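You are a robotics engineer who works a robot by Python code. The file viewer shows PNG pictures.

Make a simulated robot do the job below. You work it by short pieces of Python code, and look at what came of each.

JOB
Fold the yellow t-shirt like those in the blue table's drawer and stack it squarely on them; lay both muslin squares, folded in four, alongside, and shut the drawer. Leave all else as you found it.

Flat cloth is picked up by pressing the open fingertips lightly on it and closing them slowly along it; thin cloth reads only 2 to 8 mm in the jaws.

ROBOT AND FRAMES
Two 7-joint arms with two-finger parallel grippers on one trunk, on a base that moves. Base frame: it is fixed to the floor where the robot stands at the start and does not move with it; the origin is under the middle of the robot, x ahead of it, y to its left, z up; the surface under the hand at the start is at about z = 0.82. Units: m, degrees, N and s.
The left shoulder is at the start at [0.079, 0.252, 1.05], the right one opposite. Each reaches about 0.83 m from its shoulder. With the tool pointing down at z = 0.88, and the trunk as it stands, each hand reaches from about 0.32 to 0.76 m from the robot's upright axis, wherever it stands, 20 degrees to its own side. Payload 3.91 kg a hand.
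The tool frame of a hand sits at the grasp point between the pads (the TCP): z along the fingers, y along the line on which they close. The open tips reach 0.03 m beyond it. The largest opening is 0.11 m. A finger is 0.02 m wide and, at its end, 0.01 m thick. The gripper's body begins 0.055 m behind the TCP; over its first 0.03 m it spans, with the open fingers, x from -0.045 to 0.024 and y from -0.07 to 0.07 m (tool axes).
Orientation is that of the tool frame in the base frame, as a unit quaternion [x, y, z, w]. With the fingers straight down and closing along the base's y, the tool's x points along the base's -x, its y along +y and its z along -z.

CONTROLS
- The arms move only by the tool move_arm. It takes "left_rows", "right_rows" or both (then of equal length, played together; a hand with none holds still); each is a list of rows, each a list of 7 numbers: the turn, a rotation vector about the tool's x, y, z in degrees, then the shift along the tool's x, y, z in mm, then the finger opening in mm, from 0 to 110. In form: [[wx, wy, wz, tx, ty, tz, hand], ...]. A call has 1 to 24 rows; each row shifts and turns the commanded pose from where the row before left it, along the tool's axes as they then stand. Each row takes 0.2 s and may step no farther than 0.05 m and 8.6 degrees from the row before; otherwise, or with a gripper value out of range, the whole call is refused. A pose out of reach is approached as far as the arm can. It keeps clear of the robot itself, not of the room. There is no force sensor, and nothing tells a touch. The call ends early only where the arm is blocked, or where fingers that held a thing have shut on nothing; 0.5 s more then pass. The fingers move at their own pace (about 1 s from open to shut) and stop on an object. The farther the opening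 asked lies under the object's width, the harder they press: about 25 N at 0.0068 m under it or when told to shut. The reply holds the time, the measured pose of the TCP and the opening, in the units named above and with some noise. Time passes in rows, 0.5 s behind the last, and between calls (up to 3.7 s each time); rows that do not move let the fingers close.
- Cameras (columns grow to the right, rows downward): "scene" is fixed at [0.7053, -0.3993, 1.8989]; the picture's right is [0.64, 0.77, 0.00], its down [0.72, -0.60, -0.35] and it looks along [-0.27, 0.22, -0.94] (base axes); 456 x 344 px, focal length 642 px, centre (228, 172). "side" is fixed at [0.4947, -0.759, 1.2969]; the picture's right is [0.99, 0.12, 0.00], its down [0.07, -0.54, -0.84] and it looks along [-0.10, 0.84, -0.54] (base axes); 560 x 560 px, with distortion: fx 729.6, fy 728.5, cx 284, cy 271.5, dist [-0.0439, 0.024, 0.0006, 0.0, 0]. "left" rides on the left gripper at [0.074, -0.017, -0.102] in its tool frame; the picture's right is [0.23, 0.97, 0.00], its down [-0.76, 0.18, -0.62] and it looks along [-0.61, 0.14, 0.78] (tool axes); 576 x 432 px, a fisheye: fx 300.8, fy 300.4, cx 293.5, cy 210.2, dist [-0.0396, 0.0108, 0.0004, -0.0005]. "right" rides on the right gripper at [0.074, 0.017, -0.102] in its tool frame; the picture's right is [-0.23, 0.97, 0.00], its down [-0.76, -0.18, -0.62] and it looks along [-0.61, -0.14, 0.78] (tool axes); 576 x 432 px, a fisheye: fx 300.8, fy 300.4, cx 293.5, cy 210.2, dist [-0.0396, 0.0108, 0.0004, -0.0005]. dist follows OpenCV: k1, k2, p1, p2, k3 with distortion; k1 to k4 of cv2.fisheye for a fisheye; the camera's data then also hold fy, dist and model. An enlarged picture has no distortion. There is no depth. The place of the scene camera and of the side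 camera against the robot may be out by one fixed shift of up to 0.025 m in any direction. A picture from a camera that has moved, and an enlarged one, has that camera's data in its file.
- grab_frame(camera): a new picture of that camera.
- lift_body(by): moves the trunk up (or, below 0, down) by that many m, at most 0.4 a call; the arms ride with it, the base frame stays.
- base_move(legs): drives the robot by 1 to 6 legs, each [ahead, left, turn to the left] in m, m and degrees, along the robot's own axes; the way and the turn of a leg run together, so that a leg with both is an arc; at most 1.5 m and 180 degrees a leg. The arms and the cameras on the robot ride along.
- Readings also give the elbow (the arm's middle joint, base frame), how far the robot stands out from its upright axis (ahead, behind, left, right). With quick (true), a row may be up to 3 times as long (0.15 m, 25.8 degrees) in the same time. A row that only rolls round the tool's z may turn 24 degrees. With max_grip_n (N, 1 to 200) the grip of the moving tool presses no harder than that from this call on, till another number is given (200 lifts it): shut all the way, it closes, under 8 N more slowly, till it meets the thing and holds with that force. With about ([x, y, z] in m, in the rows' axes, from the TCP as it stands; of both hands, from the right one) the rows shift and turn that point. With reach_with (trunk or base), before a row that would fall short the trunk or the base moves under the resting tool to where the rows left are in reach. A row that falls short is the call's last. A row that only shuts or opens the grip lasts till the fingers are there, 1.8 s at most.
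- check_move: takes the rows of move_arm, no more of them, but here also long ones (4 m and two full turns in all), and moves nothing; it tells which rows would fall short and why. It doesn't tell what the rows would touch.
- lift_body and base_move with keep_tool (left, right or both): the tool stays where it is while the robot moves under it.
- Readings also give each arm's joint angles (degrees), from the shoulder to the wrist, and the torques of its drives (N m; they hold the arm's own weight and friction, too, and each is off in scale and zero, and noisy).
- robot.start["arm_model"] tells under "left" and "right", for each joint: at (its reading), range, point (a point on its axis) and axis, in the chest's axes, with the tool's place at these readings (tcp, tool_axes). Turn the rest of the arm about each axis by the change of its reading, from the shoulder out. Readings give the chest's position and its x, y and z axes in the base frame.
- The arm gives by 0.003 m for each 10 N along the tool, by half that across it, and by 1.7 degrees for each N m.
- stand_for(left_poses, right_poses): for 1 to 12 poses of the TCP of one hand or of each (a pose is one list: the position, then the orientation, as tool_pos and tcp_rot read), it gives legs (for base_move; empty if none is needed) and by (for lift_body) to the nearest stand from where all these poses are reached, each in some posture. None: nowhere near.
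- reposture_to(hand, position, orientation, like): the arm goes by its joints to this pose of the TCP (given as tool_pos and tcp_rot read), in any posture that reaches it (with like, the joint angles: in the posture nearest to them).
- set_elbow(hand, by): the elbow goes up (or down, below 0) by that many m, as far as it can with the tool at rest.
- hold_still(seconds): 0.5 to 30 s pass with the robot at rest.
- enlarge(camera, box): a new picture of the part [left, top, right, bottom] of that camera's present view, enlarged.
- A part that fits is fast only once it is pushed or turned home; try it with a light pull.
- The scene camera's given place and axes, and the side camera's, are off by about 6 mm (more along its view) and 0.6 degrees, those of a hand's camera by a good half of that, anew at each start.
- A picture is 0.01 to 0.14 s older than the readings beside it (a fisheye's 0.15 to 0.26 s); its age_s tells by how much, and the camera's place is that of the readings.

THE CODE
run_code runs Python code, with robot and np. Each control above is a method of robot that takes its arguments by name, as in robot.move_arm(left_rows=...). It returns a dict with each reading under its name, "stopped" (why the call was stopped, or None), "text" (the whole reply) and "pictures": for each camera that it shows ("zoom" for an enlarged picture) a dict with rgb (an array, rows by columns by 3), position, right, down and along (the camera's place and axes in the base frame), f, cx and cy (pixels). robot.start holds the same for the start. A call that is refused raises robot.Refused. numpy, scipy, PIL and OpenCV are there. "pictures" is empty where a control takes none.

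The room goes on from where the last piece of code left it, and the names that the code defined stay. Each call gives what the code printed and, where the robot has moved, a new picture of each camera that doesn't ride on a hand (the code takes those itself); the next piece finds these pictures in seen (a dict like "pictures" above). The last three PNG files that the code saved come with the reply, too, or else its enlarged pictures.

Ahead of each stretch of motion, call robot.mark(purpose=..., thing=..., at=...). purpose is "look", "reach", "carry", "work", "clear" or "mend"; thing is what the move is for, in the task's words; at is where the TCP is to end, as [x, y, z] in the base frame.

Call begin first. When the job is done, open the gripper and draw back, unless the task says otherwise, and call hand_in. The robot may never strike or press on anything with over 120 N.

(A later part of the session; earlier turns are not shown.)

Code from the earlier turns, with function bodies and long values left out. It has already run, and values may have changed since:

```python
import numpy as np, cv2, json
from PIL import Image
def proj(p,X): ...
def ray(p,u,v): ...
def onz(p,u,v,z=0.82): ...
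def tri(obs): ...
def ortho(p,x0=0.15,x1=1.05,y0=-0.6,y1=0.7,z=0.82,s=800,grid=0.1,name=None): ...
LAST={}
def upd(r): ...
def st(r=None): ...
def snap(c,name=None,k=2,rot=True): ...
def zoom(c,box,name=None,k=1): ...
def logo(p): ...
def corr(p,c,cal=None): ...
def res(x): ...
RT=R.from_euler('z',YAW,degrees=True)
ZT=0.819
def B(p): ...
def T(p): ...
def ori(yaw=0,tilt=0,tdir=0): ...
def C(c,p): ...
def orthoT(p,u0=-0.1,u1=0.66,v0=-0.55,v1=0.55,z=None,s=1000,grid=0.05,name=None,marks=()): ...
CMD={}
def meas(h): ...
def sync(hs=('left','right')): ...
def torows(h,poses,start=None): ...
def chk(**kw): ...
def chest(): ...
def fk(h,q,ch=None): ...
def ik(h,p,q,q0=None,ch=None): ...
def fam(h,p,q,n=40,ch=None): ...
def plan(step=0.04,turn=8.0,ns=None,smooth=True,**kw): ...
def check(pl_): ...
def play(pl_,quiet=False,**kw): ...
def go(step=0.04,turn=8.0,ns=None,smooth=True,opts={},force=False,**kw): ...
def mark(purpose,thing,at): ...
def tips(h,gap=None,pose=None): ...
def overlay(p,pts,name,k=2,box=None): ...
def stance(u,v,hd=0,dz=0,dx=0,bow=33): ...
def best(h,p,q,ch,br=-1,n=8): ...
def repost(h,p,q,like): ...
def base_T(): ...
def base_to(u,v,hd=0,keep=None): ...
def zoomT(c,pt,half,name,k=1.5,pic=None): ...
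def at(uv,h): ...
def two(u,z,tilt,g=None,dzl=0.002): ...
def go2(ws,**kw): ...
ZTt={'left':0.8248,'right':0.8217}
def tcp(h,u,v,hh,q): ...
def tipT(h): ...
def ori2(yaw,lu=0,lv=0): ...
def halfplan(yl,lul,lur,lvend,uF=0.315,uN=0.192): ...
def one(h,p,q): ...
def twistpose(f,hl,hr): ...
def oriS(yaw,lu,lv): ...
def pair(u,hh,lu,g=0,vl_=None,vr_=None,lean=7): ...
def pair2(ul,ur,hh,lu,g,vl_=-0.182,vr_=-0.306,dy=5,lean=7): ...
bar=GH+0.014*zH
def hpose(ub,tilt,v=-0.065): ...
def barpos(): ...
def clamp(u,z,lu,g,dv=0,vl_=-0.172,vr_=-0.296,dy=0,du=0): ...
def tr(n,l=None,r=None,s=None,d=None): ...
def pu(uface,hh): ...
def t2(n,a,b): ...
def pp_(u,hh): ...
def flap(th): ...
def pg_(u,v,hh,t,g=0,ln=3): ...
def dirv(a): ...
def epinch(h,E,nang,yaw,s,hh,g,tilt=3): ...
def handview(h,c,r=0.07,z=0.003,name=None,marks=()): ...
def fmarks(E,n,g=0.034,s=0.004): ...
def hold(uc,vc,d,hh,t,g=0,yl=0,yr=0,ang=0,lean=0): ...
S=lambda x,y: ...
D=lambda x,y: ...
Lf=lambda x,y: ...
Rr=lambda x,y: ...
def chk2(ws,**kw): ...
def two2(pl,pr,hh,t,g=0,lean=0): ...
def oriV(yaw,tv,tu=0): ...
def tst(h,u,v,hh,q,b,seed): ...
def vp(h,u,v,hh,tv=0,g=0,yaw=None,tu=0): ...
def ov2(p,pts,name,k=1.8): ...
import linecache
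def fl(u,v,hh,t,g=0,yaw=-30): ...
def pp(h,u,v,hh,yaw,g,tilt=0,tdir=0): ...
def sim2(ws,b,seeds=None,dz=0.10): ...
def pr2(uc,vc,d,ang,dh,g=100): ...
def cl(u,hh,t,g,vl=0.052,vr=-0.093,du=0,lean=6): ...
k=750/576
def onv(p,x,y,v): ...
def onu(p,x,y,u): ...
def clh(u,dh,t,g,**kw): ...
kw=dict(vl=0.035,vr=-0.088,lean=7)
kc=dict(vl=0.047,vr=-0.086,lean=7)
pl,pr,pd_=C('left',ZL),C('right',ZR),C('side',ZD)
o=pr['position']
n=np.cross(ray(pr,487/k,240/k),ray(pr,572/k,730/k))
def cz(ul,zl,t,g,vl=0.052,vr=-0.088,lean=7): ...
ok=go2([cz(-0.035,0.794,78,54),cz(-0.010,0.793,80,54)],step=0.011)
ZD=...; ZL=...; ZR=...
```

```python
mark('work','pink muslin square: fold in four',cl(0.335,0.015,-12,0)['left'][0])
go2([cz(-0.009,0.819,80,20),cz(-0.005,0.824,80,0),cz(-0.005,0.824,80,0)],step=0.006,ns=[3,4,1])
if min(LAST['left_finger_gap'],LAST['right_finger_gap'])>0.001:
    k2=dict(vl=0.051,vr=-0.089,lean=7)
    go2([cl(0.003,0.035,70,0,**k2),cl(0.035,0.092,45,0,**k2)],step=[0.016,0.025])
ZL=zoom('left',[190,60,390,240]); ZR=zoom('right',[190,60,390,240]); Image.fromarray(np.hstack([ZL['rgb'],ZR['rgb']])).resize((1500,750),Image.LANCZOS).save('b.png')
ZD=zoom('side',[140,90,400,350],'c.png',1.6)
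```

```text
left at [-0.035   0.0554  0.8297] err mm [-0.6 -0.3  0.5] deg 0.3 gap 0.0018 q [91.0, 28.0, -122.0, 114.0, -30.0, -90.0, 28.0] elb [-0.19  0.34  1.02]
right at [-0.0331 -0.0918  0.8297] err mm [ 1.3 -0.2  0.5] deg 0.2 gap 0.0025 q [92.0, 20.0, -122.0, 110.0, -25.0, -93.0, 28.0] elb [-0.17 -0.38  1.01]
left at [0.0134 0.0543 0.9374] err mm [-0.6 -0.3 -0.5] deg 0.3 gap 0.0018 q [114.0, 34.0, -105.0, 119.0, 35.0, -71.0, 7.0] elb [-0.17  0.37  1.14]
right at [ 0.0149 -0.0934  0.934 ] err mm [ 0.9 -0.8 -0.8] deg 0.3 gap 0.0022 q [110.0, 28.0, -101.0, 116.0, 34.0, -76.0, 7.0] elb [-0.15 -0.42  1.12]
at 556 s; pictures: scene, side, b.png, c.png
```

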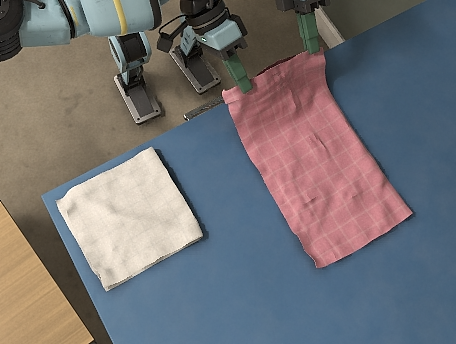

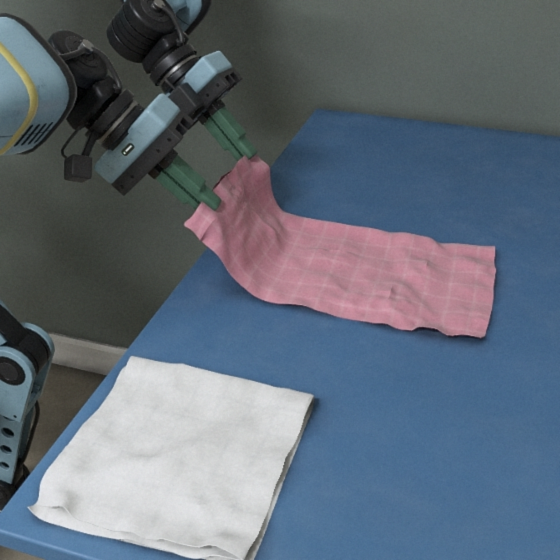

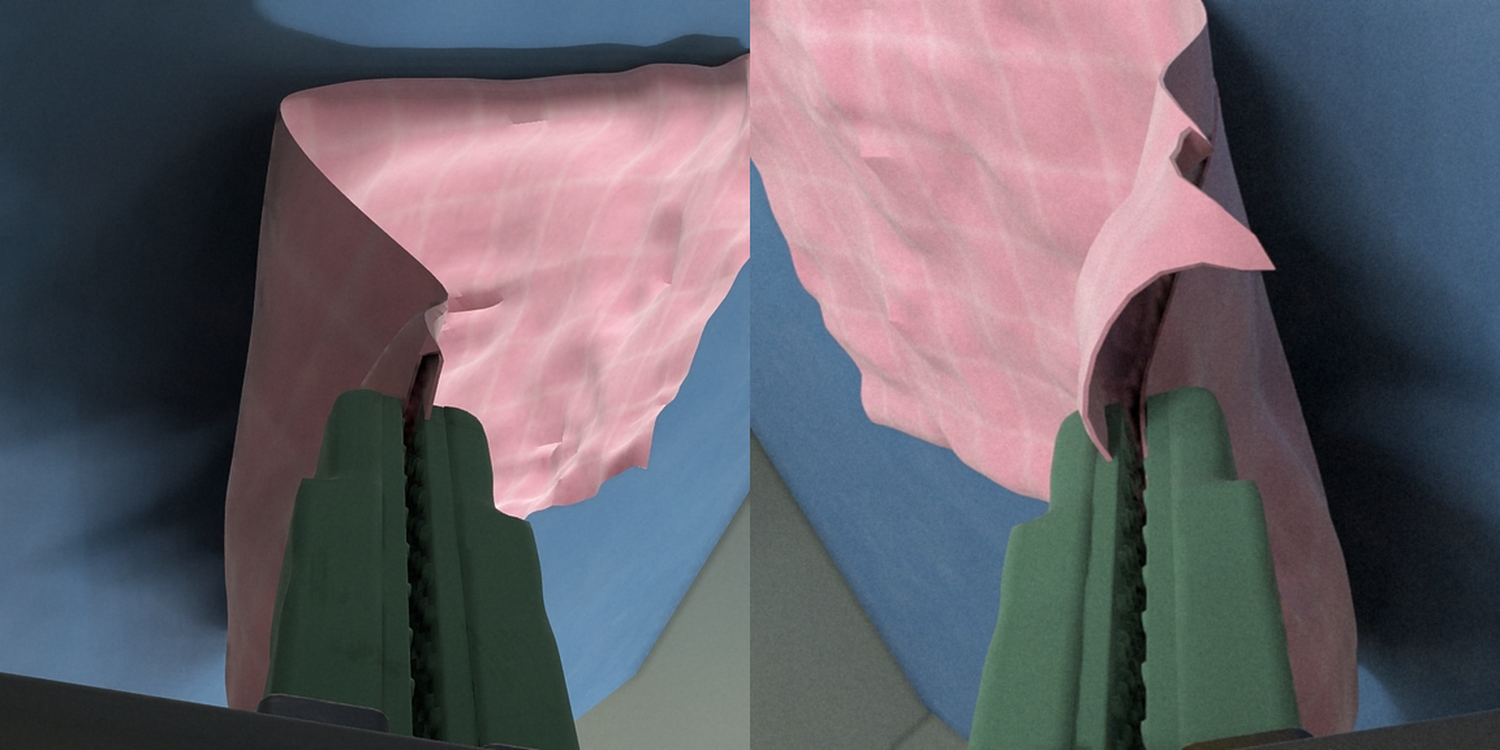

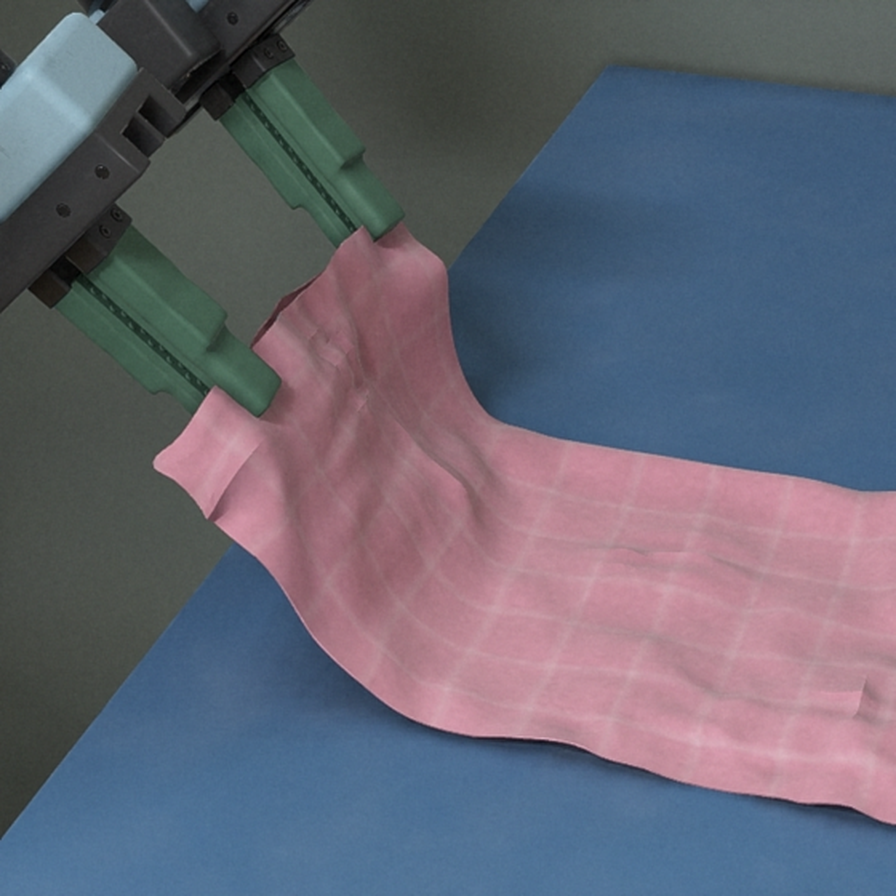

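```python
ok=go2([cl(0.032,0.093,14,0,**k2)],step=0.02)
b=base_T(); base_to(b[0]+0.266,b[1]-0.003,0); CMD['left'][2]=0; CMD['right'][2]=0
k3=dict(vl=0.046,vr=-0.094,lean=7)
ok=go2([cl(0.315,0.065,0,0,**k3),cl(0.330,0.036,-10,0,**k3)],step=0.016)
ZL=zoom('left',[130,40,430,240]); ZR=zoom('right',[150,40,450,240]); Image.fromarray(np.hstack([ZL['rgb'],ZR['rgb']])).resize((1500,750),Image.LANCZOS).save('b.png')
ZD=zoom('side',[290,180,520,380],'c.png',1.6); orthoT(C('scene',snap('scene')),0.1,0.45,-0.25,0.18,s=1700,z=ZT+0.003,grid=0.05,name='a.png');
```

```text
left at [0.0239 0.0544 0.9465] err mm [-0.9 -0.3 -0.2] deg 0.3 gap 0.0018 q [118.0, 30.0, -98.0, 99.0, 81.0, -72.0, -20.0] elb [-0.16  0.35  1.16]
right at [ 0.0258 -0.0927  0.9433] err mm [ 1.  -0.  -0.3] deg 0.3 gap 0.0022 q [113.0, 24.0, -92.0, 96.0, 77.0, -76.0, -17.0] elb [-0.14 -0.4   1.14]
base [-0.256 -0.045 -0.3  ] None t 560.0 [array([0.289, 0.042, 0.946]), array([ 0.289, -0.105,  0.942])]
left at [0.335  0.0496 0.8906] err mm [-0.2 -0.   0.5] deg 0.3 gap 0.0018 q [110.0, 16.0, -95.0, 61.0, 100.0, -84.0, -46.0] elb [0.13 0.27 1.12]
right at [ 0.3347 -0.0976  0.8879] err mm [-0.5  0.1  0.9] deg 0.1 gap 0.0022 q [106.0, 8.0, -89.0, 53.0, 95.0, -87.0, -45.0] elb [ 0.13 -0.32  1.1 ]
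at 562 s; pictures: scene, side, b.png, c.png, a.png
```

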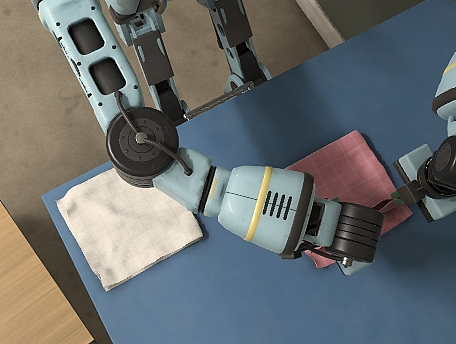

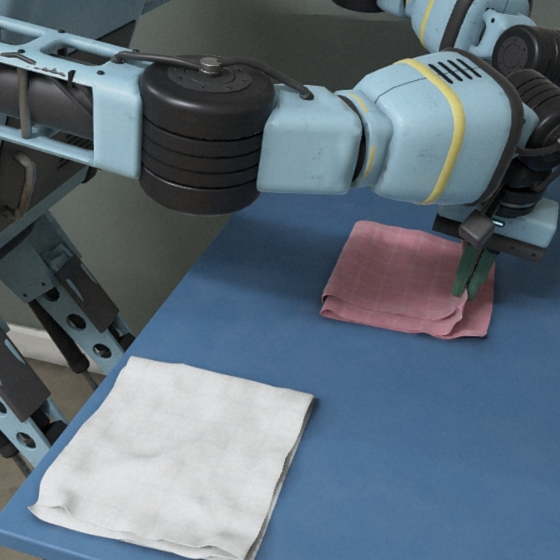

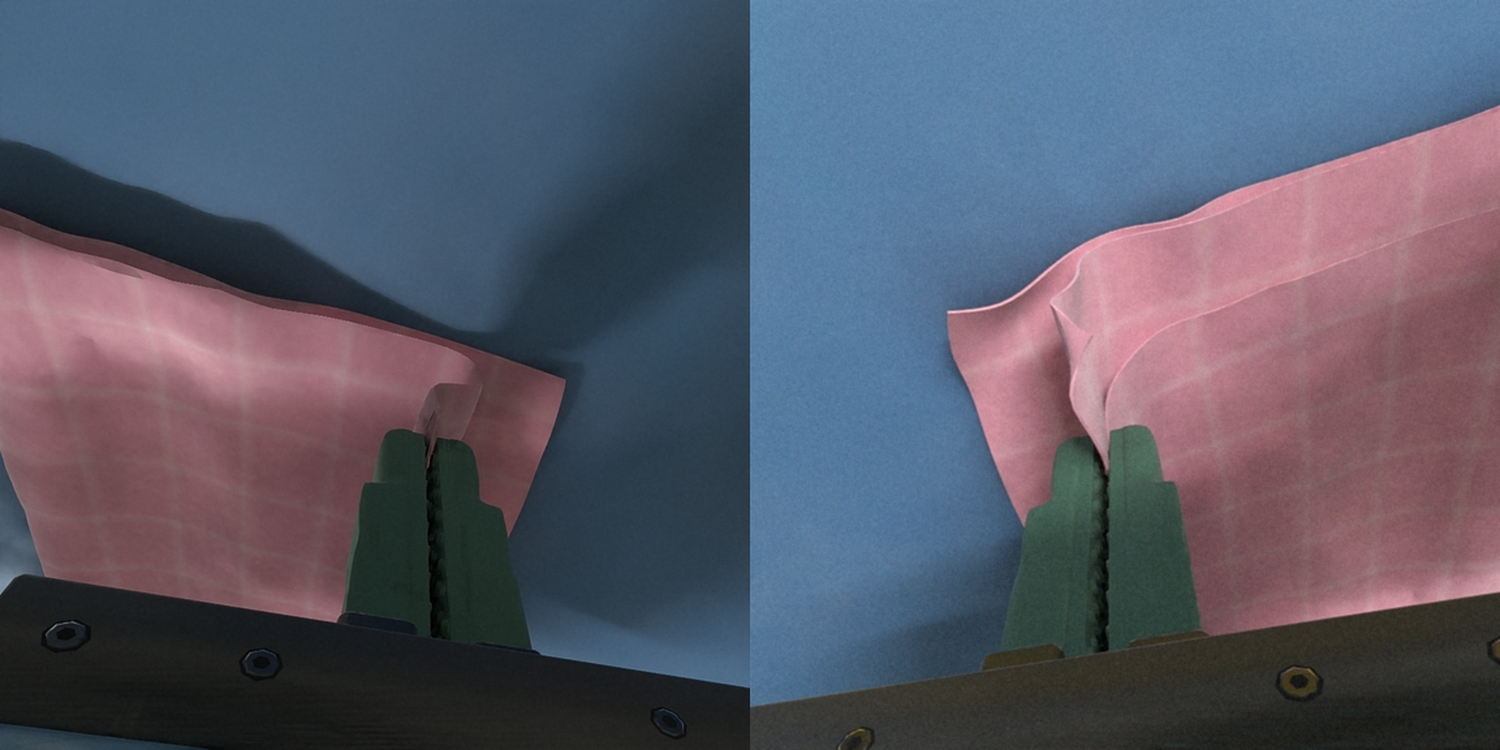

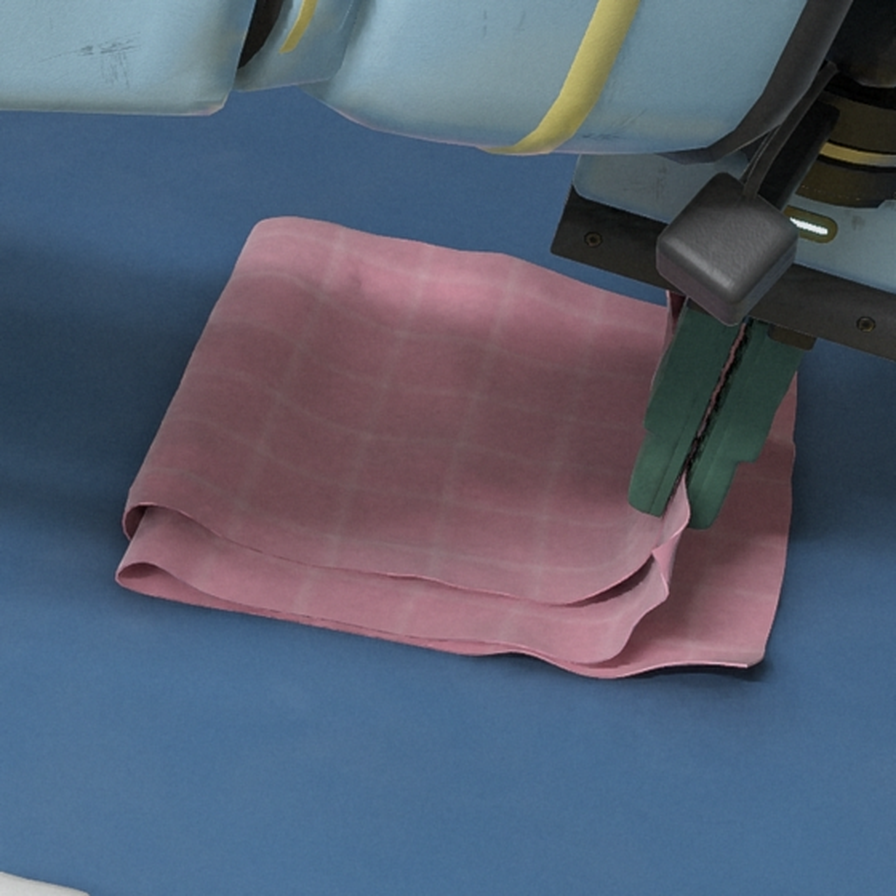

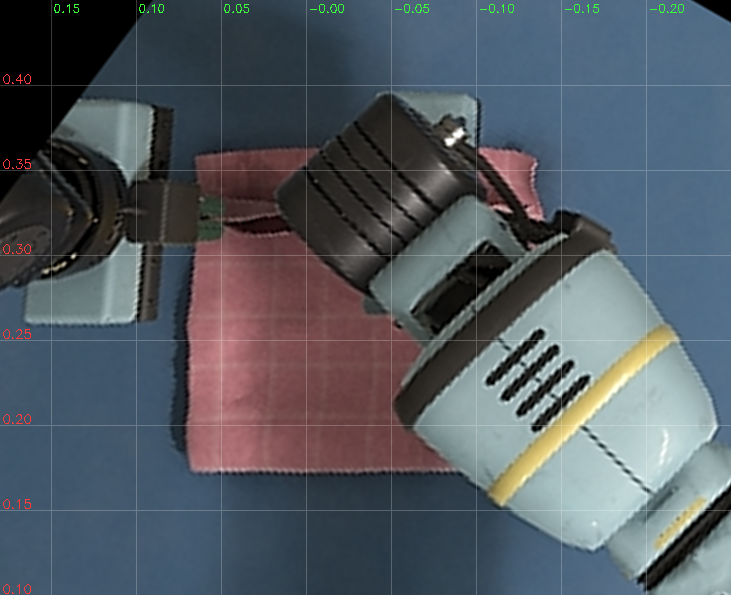

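```python
ws1=[cl(0.343,0.015,-17,0,**k3)]
ws2=[cl(0.343,0.017,-16,17,**k3),cl(0.368,0.016,-7,17,**k3),cl(0.36,0.06,0,24,**k3)]
print(chk2(ws1+ws2,step=0.011))
if 'every' in chk2(ws1+ws2,step=0.011):
    go2(ws1,step=0.011)
    mark('clear','pink muslin square',ws2[-1]['left'][0])
    go2(ws2,step=[0.01,0.011,0.022],ns=[2,3,2])
    ZD=zoom('side',[290,180,520,380],'c.png',1.6); orthoT(C('scene',snap('scene')),0.1,0.45,-0.25,0.18,s=1700,z=ZT+0.003,grid=0.05,name='a.png')
    l=snap('left')['rgb']; r=snap('right')['rgb']; Image.fromarray(np.hstack([l,r])).save('b.png')
```

```text
every row is in reach
left at [0.3514 0.0498 0.8691] err mm [-0.3  0.2  0.8] deg 0.5 gap 0.0018 q [106.0, 6.0, -94.0, 38.0, 103.0, -91.0, -58.0] elb [0.13 0.21 1.1 ]
right at [ 0.3516 -0.0974  0.8658] err mm [-0.1  0.3  0.6] deg 0.3 gap 0.0022 q [105.0, -7.0, -88.0, 20.0, 97.0, -94.0, -63.0] elb [ 0.12 -0.23  1.1 ]
left at [0.3596 0.0498 0.9154] err mm [-0.4  0.1  0.8] deg 0.3 gap 0.0238 q [113.0, 18.0, -96.0, 65.0, 96.0, -78.0, -44.0] elb [0.13 0.28 1.14]
right at [ 0.3594 -0.0974  0.9117] err mm [-0.6  0.3  0.2] deg 0.0 gap 0.0245 q [110.0, 10.0, -91.0, 58.0, 92.0, -80.0, -42.0] elb [ 0.13 -0.33  1.13]
at 565 s; pictures: scene, side, c.png, a.png, b.png
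```

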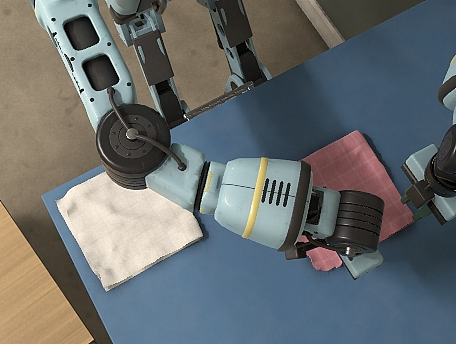

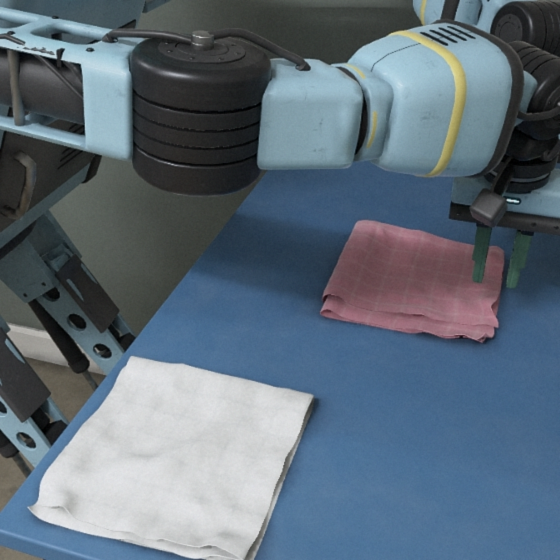

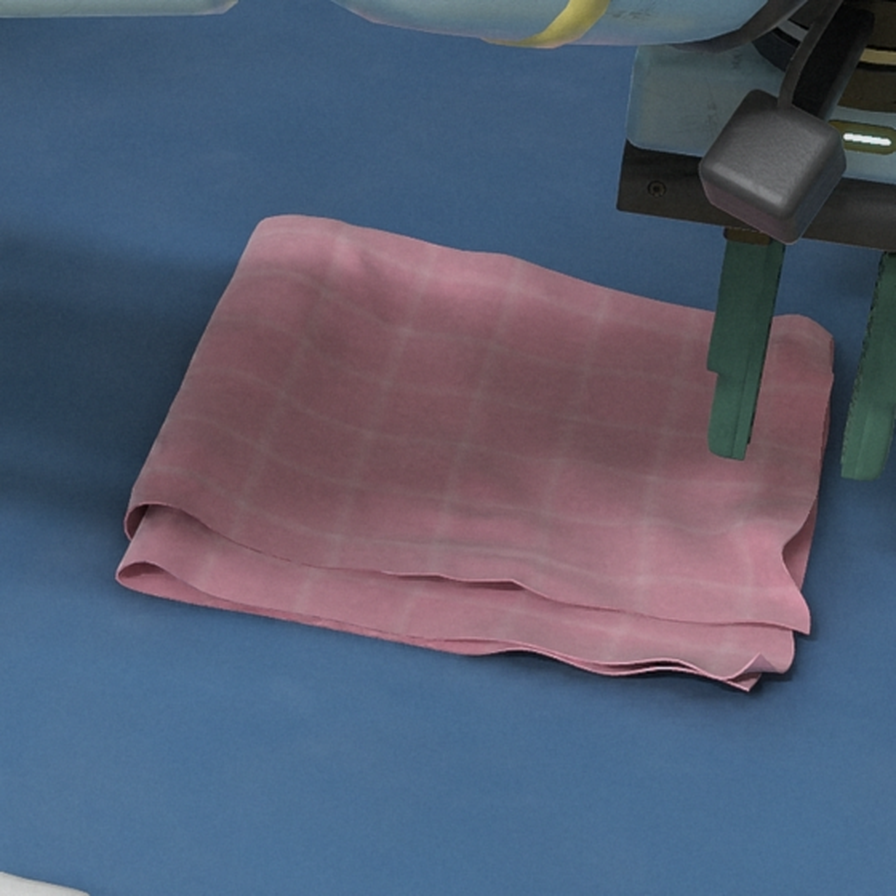

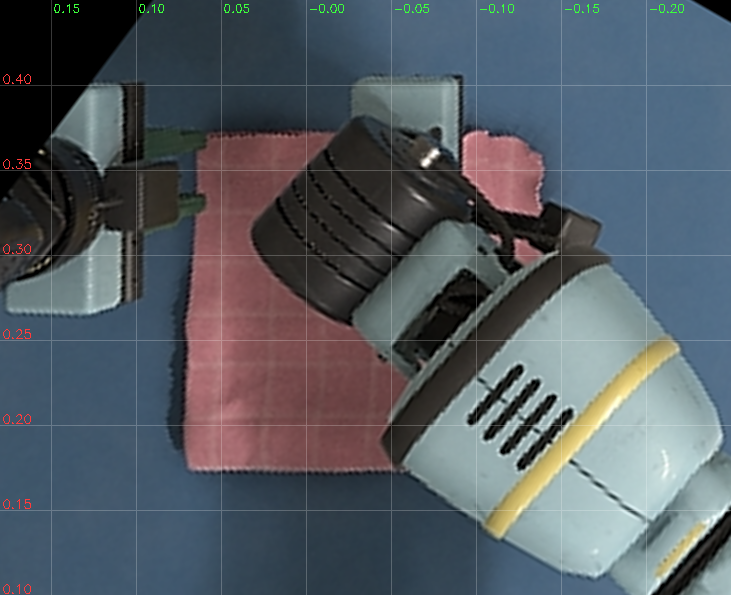

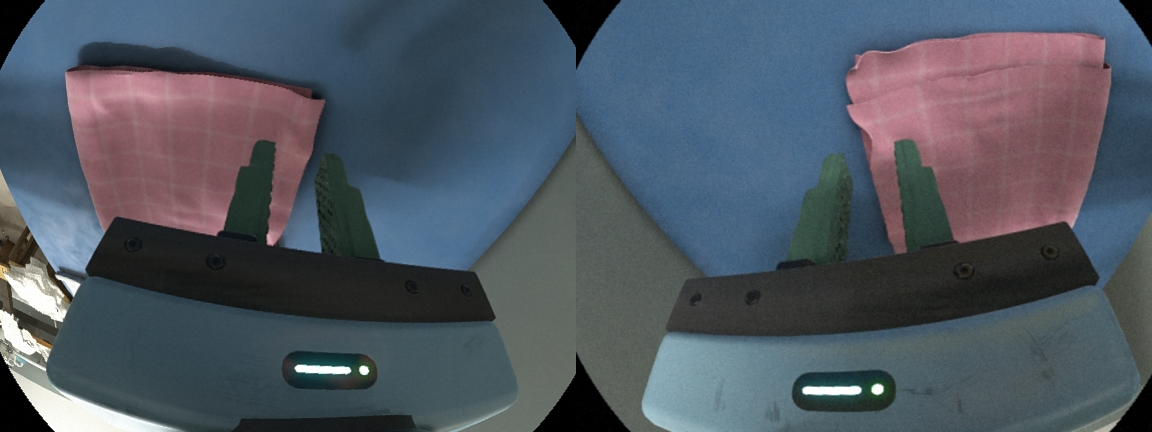

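```python
mark('reach','both folded muslin squares',pp('left',0.272,-0.032,0.001,-90,100)[0])
base_to(-0.35,-0.135,0)
L0=lambda u,v,dh,g=100: pp('left',u,v,0.0002+dh,-90,g)
R0=lambda u,v,yaw,dh,g=100: pp('right',u,v,0.0018+dh,yaw,g)
ok=go(step=[0.04,0.015],left=[L0(0.272,-0.032,0.035),L0(0.272,-0.032,0)],right=[R0(0.1125,-0.375,45,0.035),R0(0.1125,-0.375,45,0)])
if ok:
    mark('carry','both folded muslin squares: to the front edge',L0(0.076,0.074,0)[0])
    Lw=[L0(0.255,-0.022,0),L0(0.215,0.005,0),L0(0.17,0.035,0),L0(0.125,0.062,0),L0(0.095,0.072,0),L0(0.078,0.074,0)]
    Rw=[R0(0.13,-0.355,53,0),R0(0.148,-0.315,78,0),R0(0.148,-0.27,105,0),R0(0.135,-0.22,127,0),R0(0.118,-0.175,135,0),R0(0.113,-0.15,135,0)]
    go(step=0.022,turn=7.5,left=Lw,right=Rw)
    zoom('side',[130,150,380,400],'b.png',1.7); orthoT(C('scene',snap('scene')),-0.08,0.28,-0.32,0.24,s=1700,z=ZT+0.003,grid=0.05,name='a.png')
    l=snap('left')['rgb']; r=snap('right')['rgb']; Image.fromarray(np.hstack([l,r])).save('c.png')
```

```text
base [-0.352 -0.137  0.   ] None t 567.0 [array([ 0.263, -0.039,  0.916]), array([ 0.264, -0.186,  0.912])]
left at [ 0.2723 -0.0311  0.8573] err mm [0.3 0.9 2.3] deg 0.3 gap 0.1001 q [108.0, 13.0, -100.0, 56.0, 91.0, -77.0, -46.0] elb [0.04 0.16 1.11]
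right at [ 0.1132 -0.3754  0.8551] err mm [ 0.7 -0.4  1.6] deg 0.1 gap 0.1004 q [106.0, 49.0, -98.0, 108.0, 79.0, -78.0, 16.0] elb [-0.06 -0.62  1.11]
left at [0.078  0.0744 0.8559] err mm [-0.   0.4  0.9] deg 0.1 gap 0.1001 q [112.0, 48.0, -106.0, 117.0, 79.0, -74.0, -20.0] elb [-0.05  0.34  1.13]
right at [ 0.1134 -0.1513  0.8551] err mm [ 0.4 -1.3  1.6] deg 0.3 gap 0.1004 q [107.0, 14.0, -99.0, 93.0, 82.0, -79.0, -55.0] elb [ 0.03 -0.44  1.11]
at 574 s; pictures: scene, side, b.png, a.png, c.png
```

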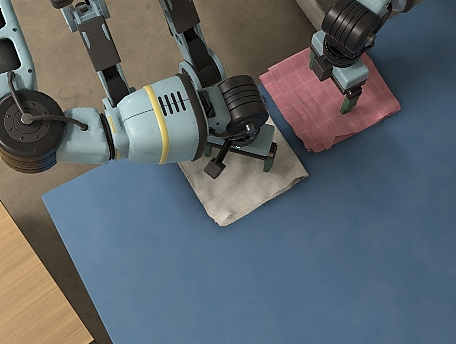

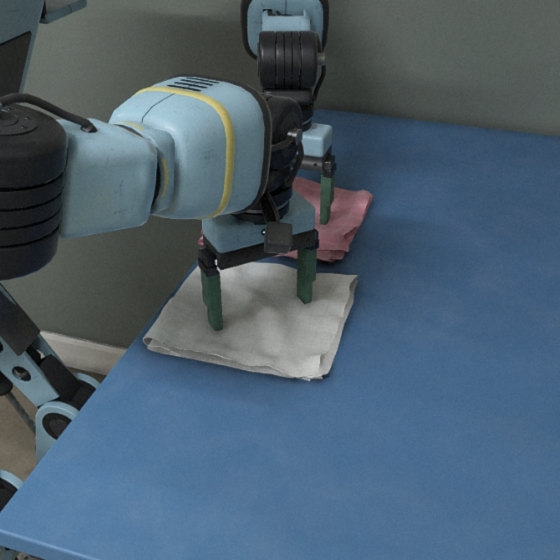

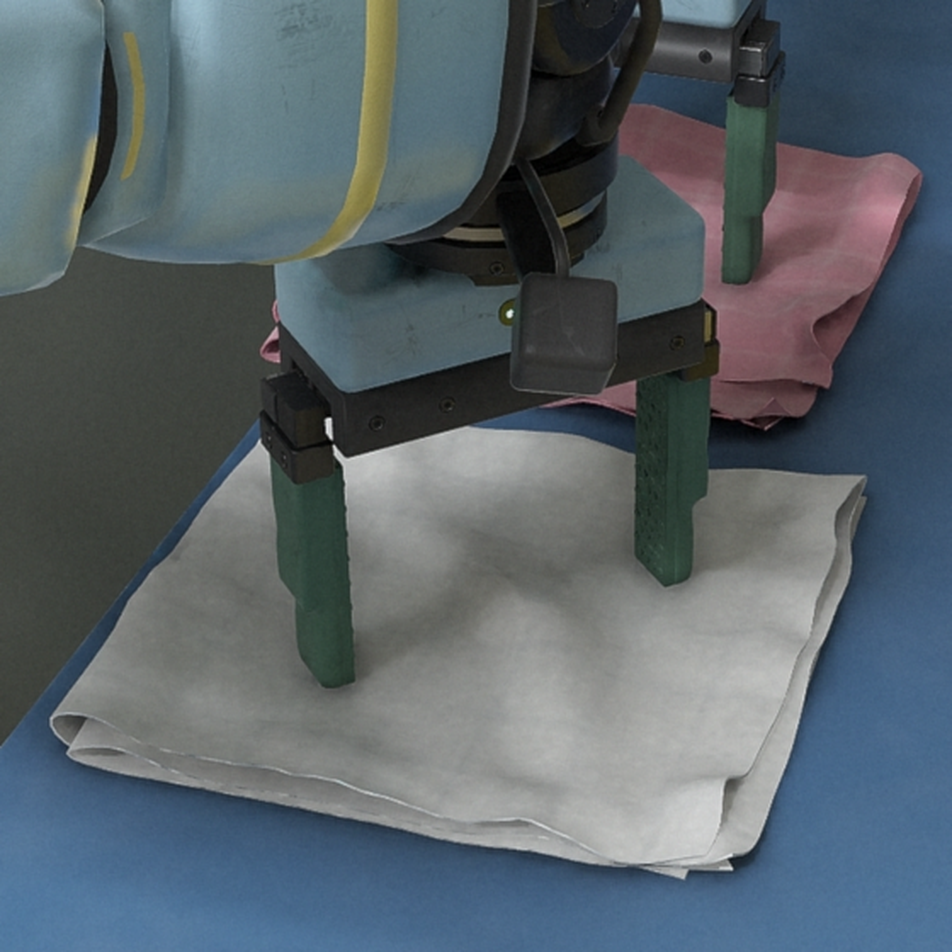

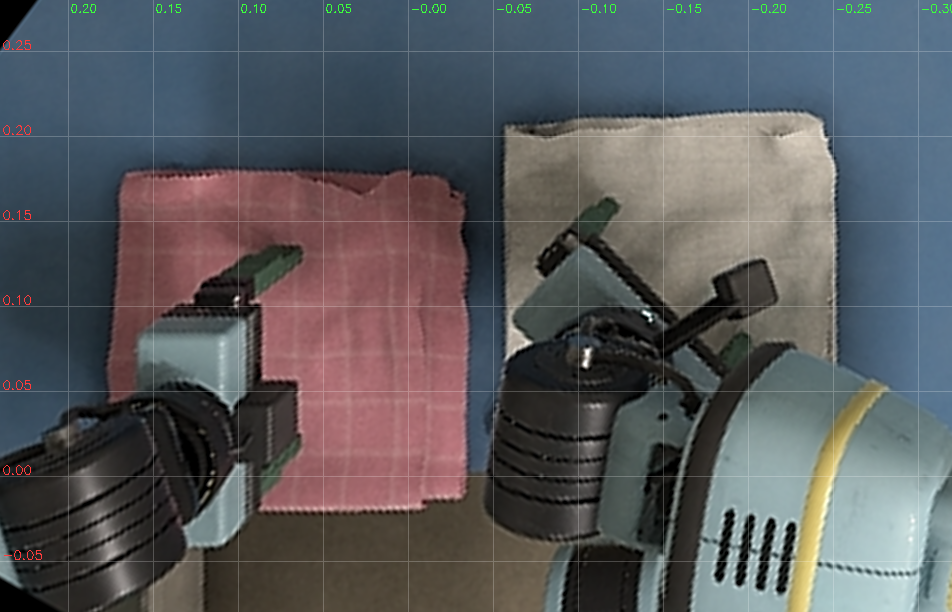

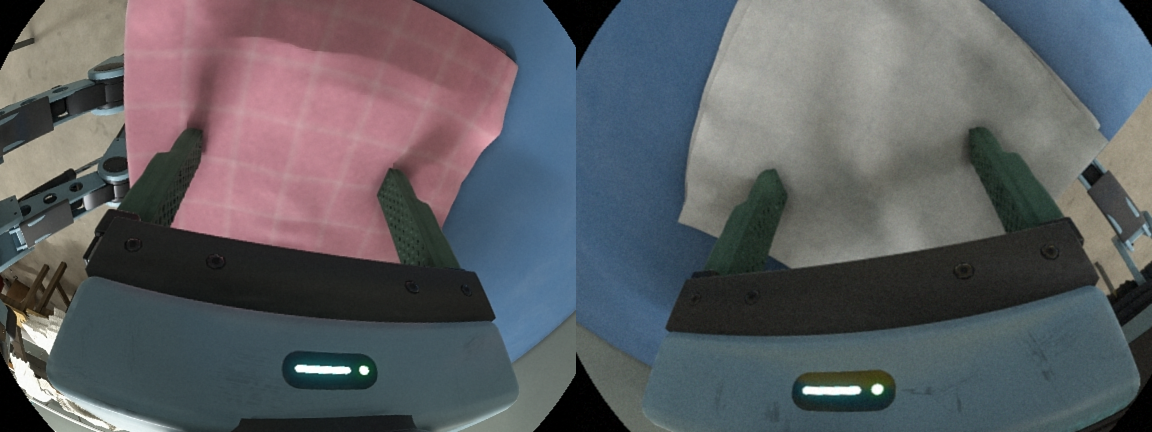

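```python
go(step=0.005,left=[L0(0.070,0.075,0)])
mark('clear','both folded muslin squares',pp('left',0.09,0.0,0.10,-90,40,25)[0])
go(step=[0.015,0.035],left=[L0(0.07,0.075,0.03,96),pp('left',0.15,0.0,0.085,-90,40,26)],right=[R0(0.113,-0.15,135,0.03,96),pp('right',0.07,-0.36,0.13,90,40,10)])
zoom('side',[170,170,290,290],'b.png',1.5)
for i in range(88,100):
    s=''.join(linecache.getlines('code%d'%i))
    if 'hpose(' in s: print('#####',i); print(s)
```

```text
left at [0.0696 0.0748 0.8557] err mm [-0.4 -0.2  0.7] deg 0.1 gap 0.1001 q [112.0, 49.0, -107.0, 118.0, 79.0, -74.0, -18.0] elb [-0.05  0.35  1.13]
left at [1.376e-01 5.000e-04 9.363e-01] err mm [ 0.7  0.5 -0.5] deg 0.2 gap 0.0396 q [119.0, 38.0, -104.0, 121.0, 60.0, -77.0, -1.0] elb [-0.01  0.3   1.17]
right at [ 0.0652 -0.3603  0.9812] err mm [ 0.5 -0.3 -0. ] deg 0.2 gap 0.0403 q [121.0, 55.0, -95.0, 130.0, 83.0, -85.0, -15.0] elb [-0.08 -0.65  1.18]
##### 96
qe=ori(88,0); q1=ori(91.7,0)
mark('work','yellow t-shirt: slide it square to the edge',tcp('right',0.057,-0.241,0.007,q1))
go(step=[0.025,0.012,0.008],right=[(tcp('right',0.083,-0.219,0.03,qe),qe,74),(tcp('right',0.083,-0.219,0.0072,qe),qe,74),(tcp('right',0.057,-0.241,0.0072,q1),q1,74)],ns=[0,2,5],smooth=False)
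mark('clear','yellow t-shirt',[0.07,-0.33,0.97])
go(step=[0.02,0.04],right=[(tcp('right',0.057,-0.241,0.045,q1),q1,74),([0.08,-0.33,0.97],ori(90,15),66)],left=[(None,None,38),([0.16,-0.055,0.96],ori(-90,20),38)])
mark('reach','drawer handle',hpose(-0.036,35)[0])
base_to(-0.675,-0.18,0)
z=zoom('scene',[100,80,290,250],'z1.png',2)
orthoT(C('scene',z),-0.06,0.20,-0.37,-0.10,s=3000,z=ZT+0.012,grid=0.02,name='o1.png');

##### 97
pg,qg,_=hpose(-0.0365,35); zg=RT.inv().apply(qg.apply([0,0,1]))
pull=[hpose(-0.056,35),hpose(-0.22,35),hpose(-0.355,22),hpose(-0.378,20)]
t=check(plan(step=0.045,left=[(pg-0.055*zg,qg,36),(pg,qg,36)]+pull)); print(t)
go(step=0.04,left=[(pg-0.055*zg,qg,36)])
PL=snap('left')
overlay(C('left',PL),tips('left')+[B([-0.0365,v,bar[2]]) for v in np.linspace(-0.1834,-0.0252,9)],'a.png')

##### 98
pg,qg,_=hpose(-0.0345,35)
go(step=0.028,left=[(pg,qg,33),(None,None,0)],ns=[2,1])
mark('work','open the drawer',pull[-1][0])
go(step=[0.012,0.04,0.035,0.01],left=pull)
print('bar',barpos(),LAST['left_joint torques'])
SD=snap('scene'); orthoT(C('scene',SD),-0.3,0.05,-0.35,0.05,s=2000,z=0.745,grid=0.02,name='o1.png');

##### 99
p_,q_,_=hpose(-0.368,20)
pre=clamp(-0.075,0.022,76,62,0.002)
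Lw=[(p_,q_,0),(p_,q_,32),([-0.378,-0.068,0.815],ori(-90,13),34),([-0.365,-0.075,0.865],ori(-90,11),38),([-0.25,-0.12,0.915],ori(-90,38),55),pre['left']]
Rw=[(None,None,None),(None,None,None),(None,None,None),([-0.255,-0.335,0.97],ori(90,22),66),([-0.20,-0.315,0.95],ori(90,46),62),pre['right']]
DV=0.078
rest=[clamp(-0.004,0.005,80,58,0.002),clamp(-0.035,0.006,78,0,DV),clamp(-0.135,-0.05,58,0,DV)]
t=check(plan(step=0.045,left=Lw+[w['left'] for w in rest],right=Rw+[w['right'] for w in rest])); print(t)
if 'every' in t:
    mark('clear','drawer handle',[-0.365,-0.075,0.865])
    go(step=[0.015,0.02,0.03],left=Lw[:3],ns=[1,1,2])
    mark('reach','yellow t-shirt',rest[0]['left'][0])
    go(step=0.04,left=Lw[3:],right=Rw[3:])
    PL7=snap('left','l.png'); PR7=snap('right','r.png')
at 577 s; pictures: scene, side, b.png
```

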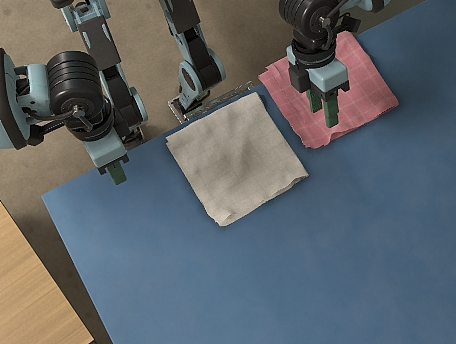

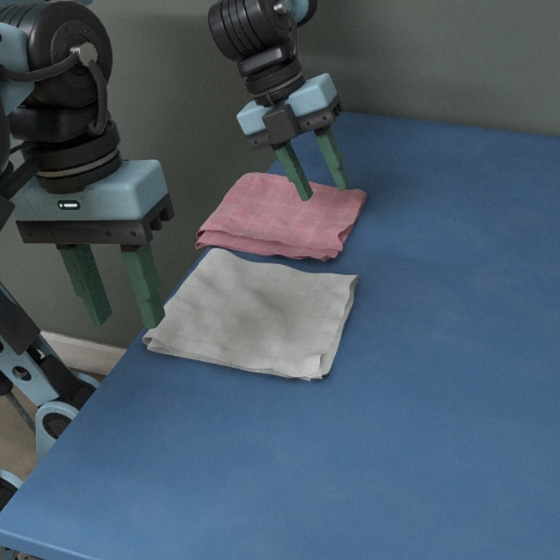

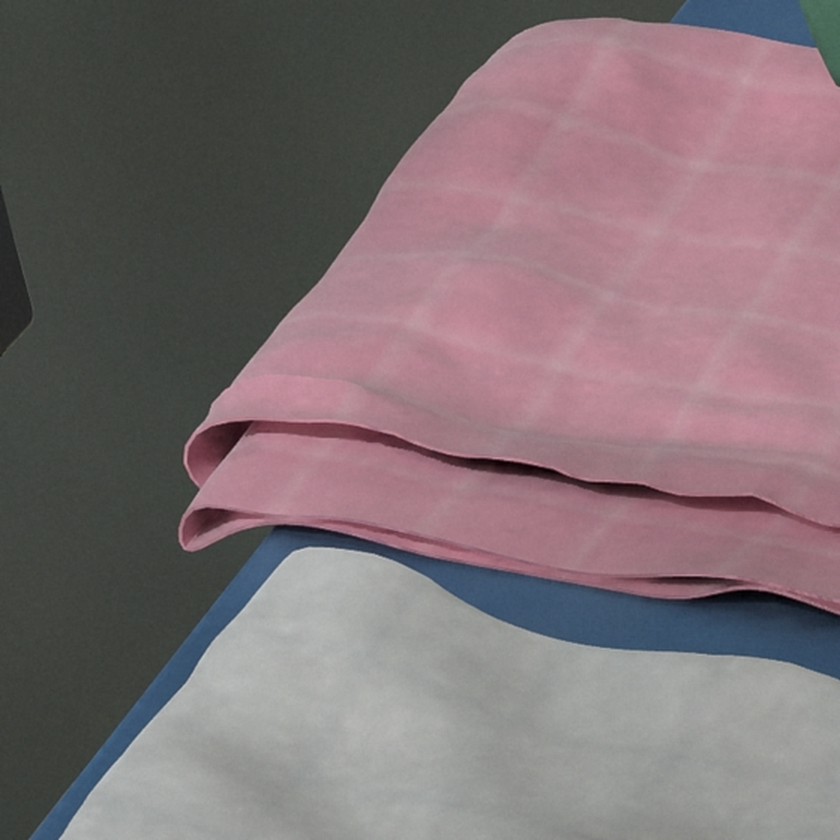

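```python
HV=-0.075
pg,qg,_=hpose(-0.0345,35,HV); zg=RT.inv().apply(qg.apply([0,0,1]))
mark('reach','drawer handle',pg)
base_to(-0.675,-0.18,0)
pull=[hpose(-0.056,35,HV),hpose(-0.22,35,HV),hpose(-0.355,22,HV),hpose(-0.376,20,HV)]
t=check(plan(step=0.045,left=[(pg-0.055*zg,qg,36),(pg,qg,36)]+pull)); print(t)
go(step=0.04,left=[(pg-0.055*zg,qg,36)])
PL=snap('left')
overlay(C('left',PL),tips('left')+[B([-0.0345,v,bar[2]]) for v in np.linspace(-0.1834,-0.0252,9)],'a.png')
```

```text
base [-0.679 -0.179 -0.2  ] None t 579.9 [array([-0.189, -0.043,  0.937]), array([-0.263, -0.403,  0.981])]
every row is in reach
left at [-0.0743 -0.074   0.8063] err mm [-0.2  1.  -0.6] deg 0.1 gap 0.0367 q [104.0, 24.0, -108.0, 89.0, 41.0, -60.0, -3.0] elb [-0.31  0.18  1.09]
at 581 s; pictures: scene, side, a.png
```

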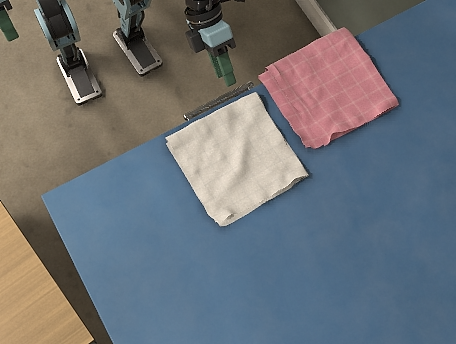

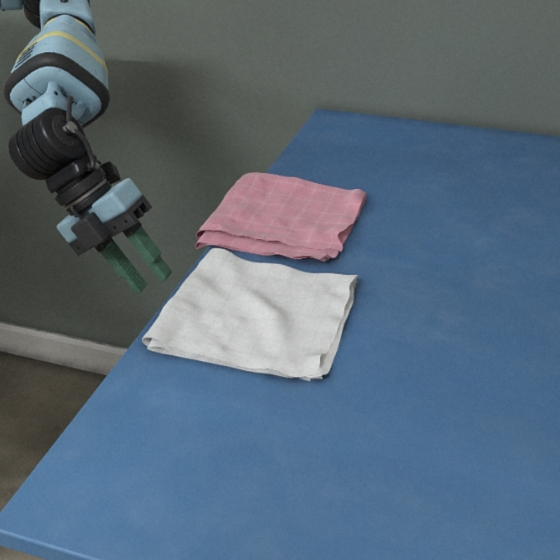

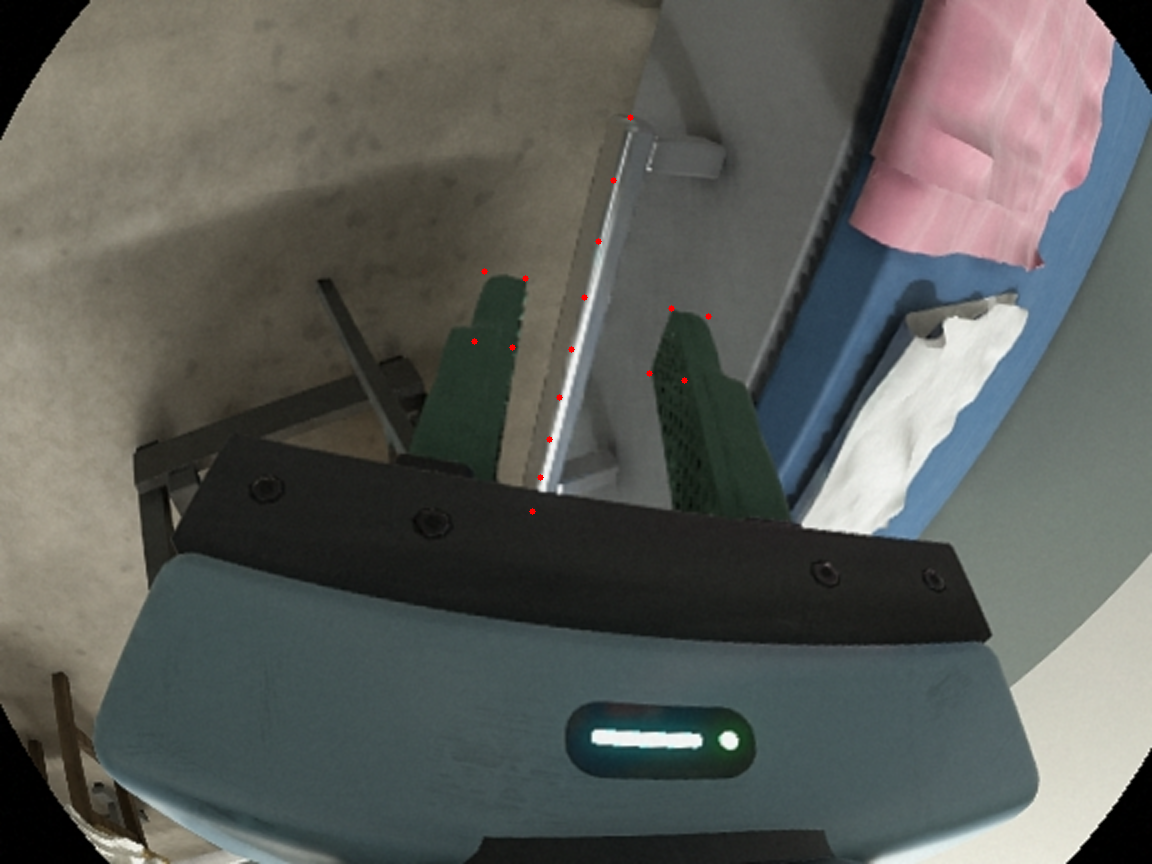

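```python
go(step=0.028,left=[(pg,qg,33),(None,None,0)],ns=[2,1])
mark('work','open the drawer',pull[-1][0])
go(step=[0.012,0.04,0.035,0.01],left=pull)
print('bar',barpos(),LAST['left_joint torques'])
SD=snap('scene'); orthoT(C('scene',SD),-0.36,0.22,-0.42,0.26,s=1400,z=0.745,grid=0.05,name='a.png'); snap('side','b.png',1.6); snap('left','c.png',1.5)
```

```text
left at [-0.0423 -0.0742  0.7607] err mm [ 0.2  0.8 -1.1] deg 0.1 gap 0.0176 q [99.0, 19.0, -108.0, 75.0, 41.0, -52.0, -7.0] elb [-0.31  0.15  1.06]
left at [-0.3719 -0.0726  0.7625] err mm [ 8.9  2.4 -1. ] deg 0.9 gap 0.0158 q [89.0, 29.0, -115.0, 132.0, 29.0, -89.0, 24.0] elb [-0.35  0.21  1.01]
bar [-0.36694665 -0.07249834  0.74941363] [5.59, -3.81, 3.01, 11.03, 2.24, 1.93, 0.28]
at 586 s; pictures: scene, side, a.png, b.png, c.png
```

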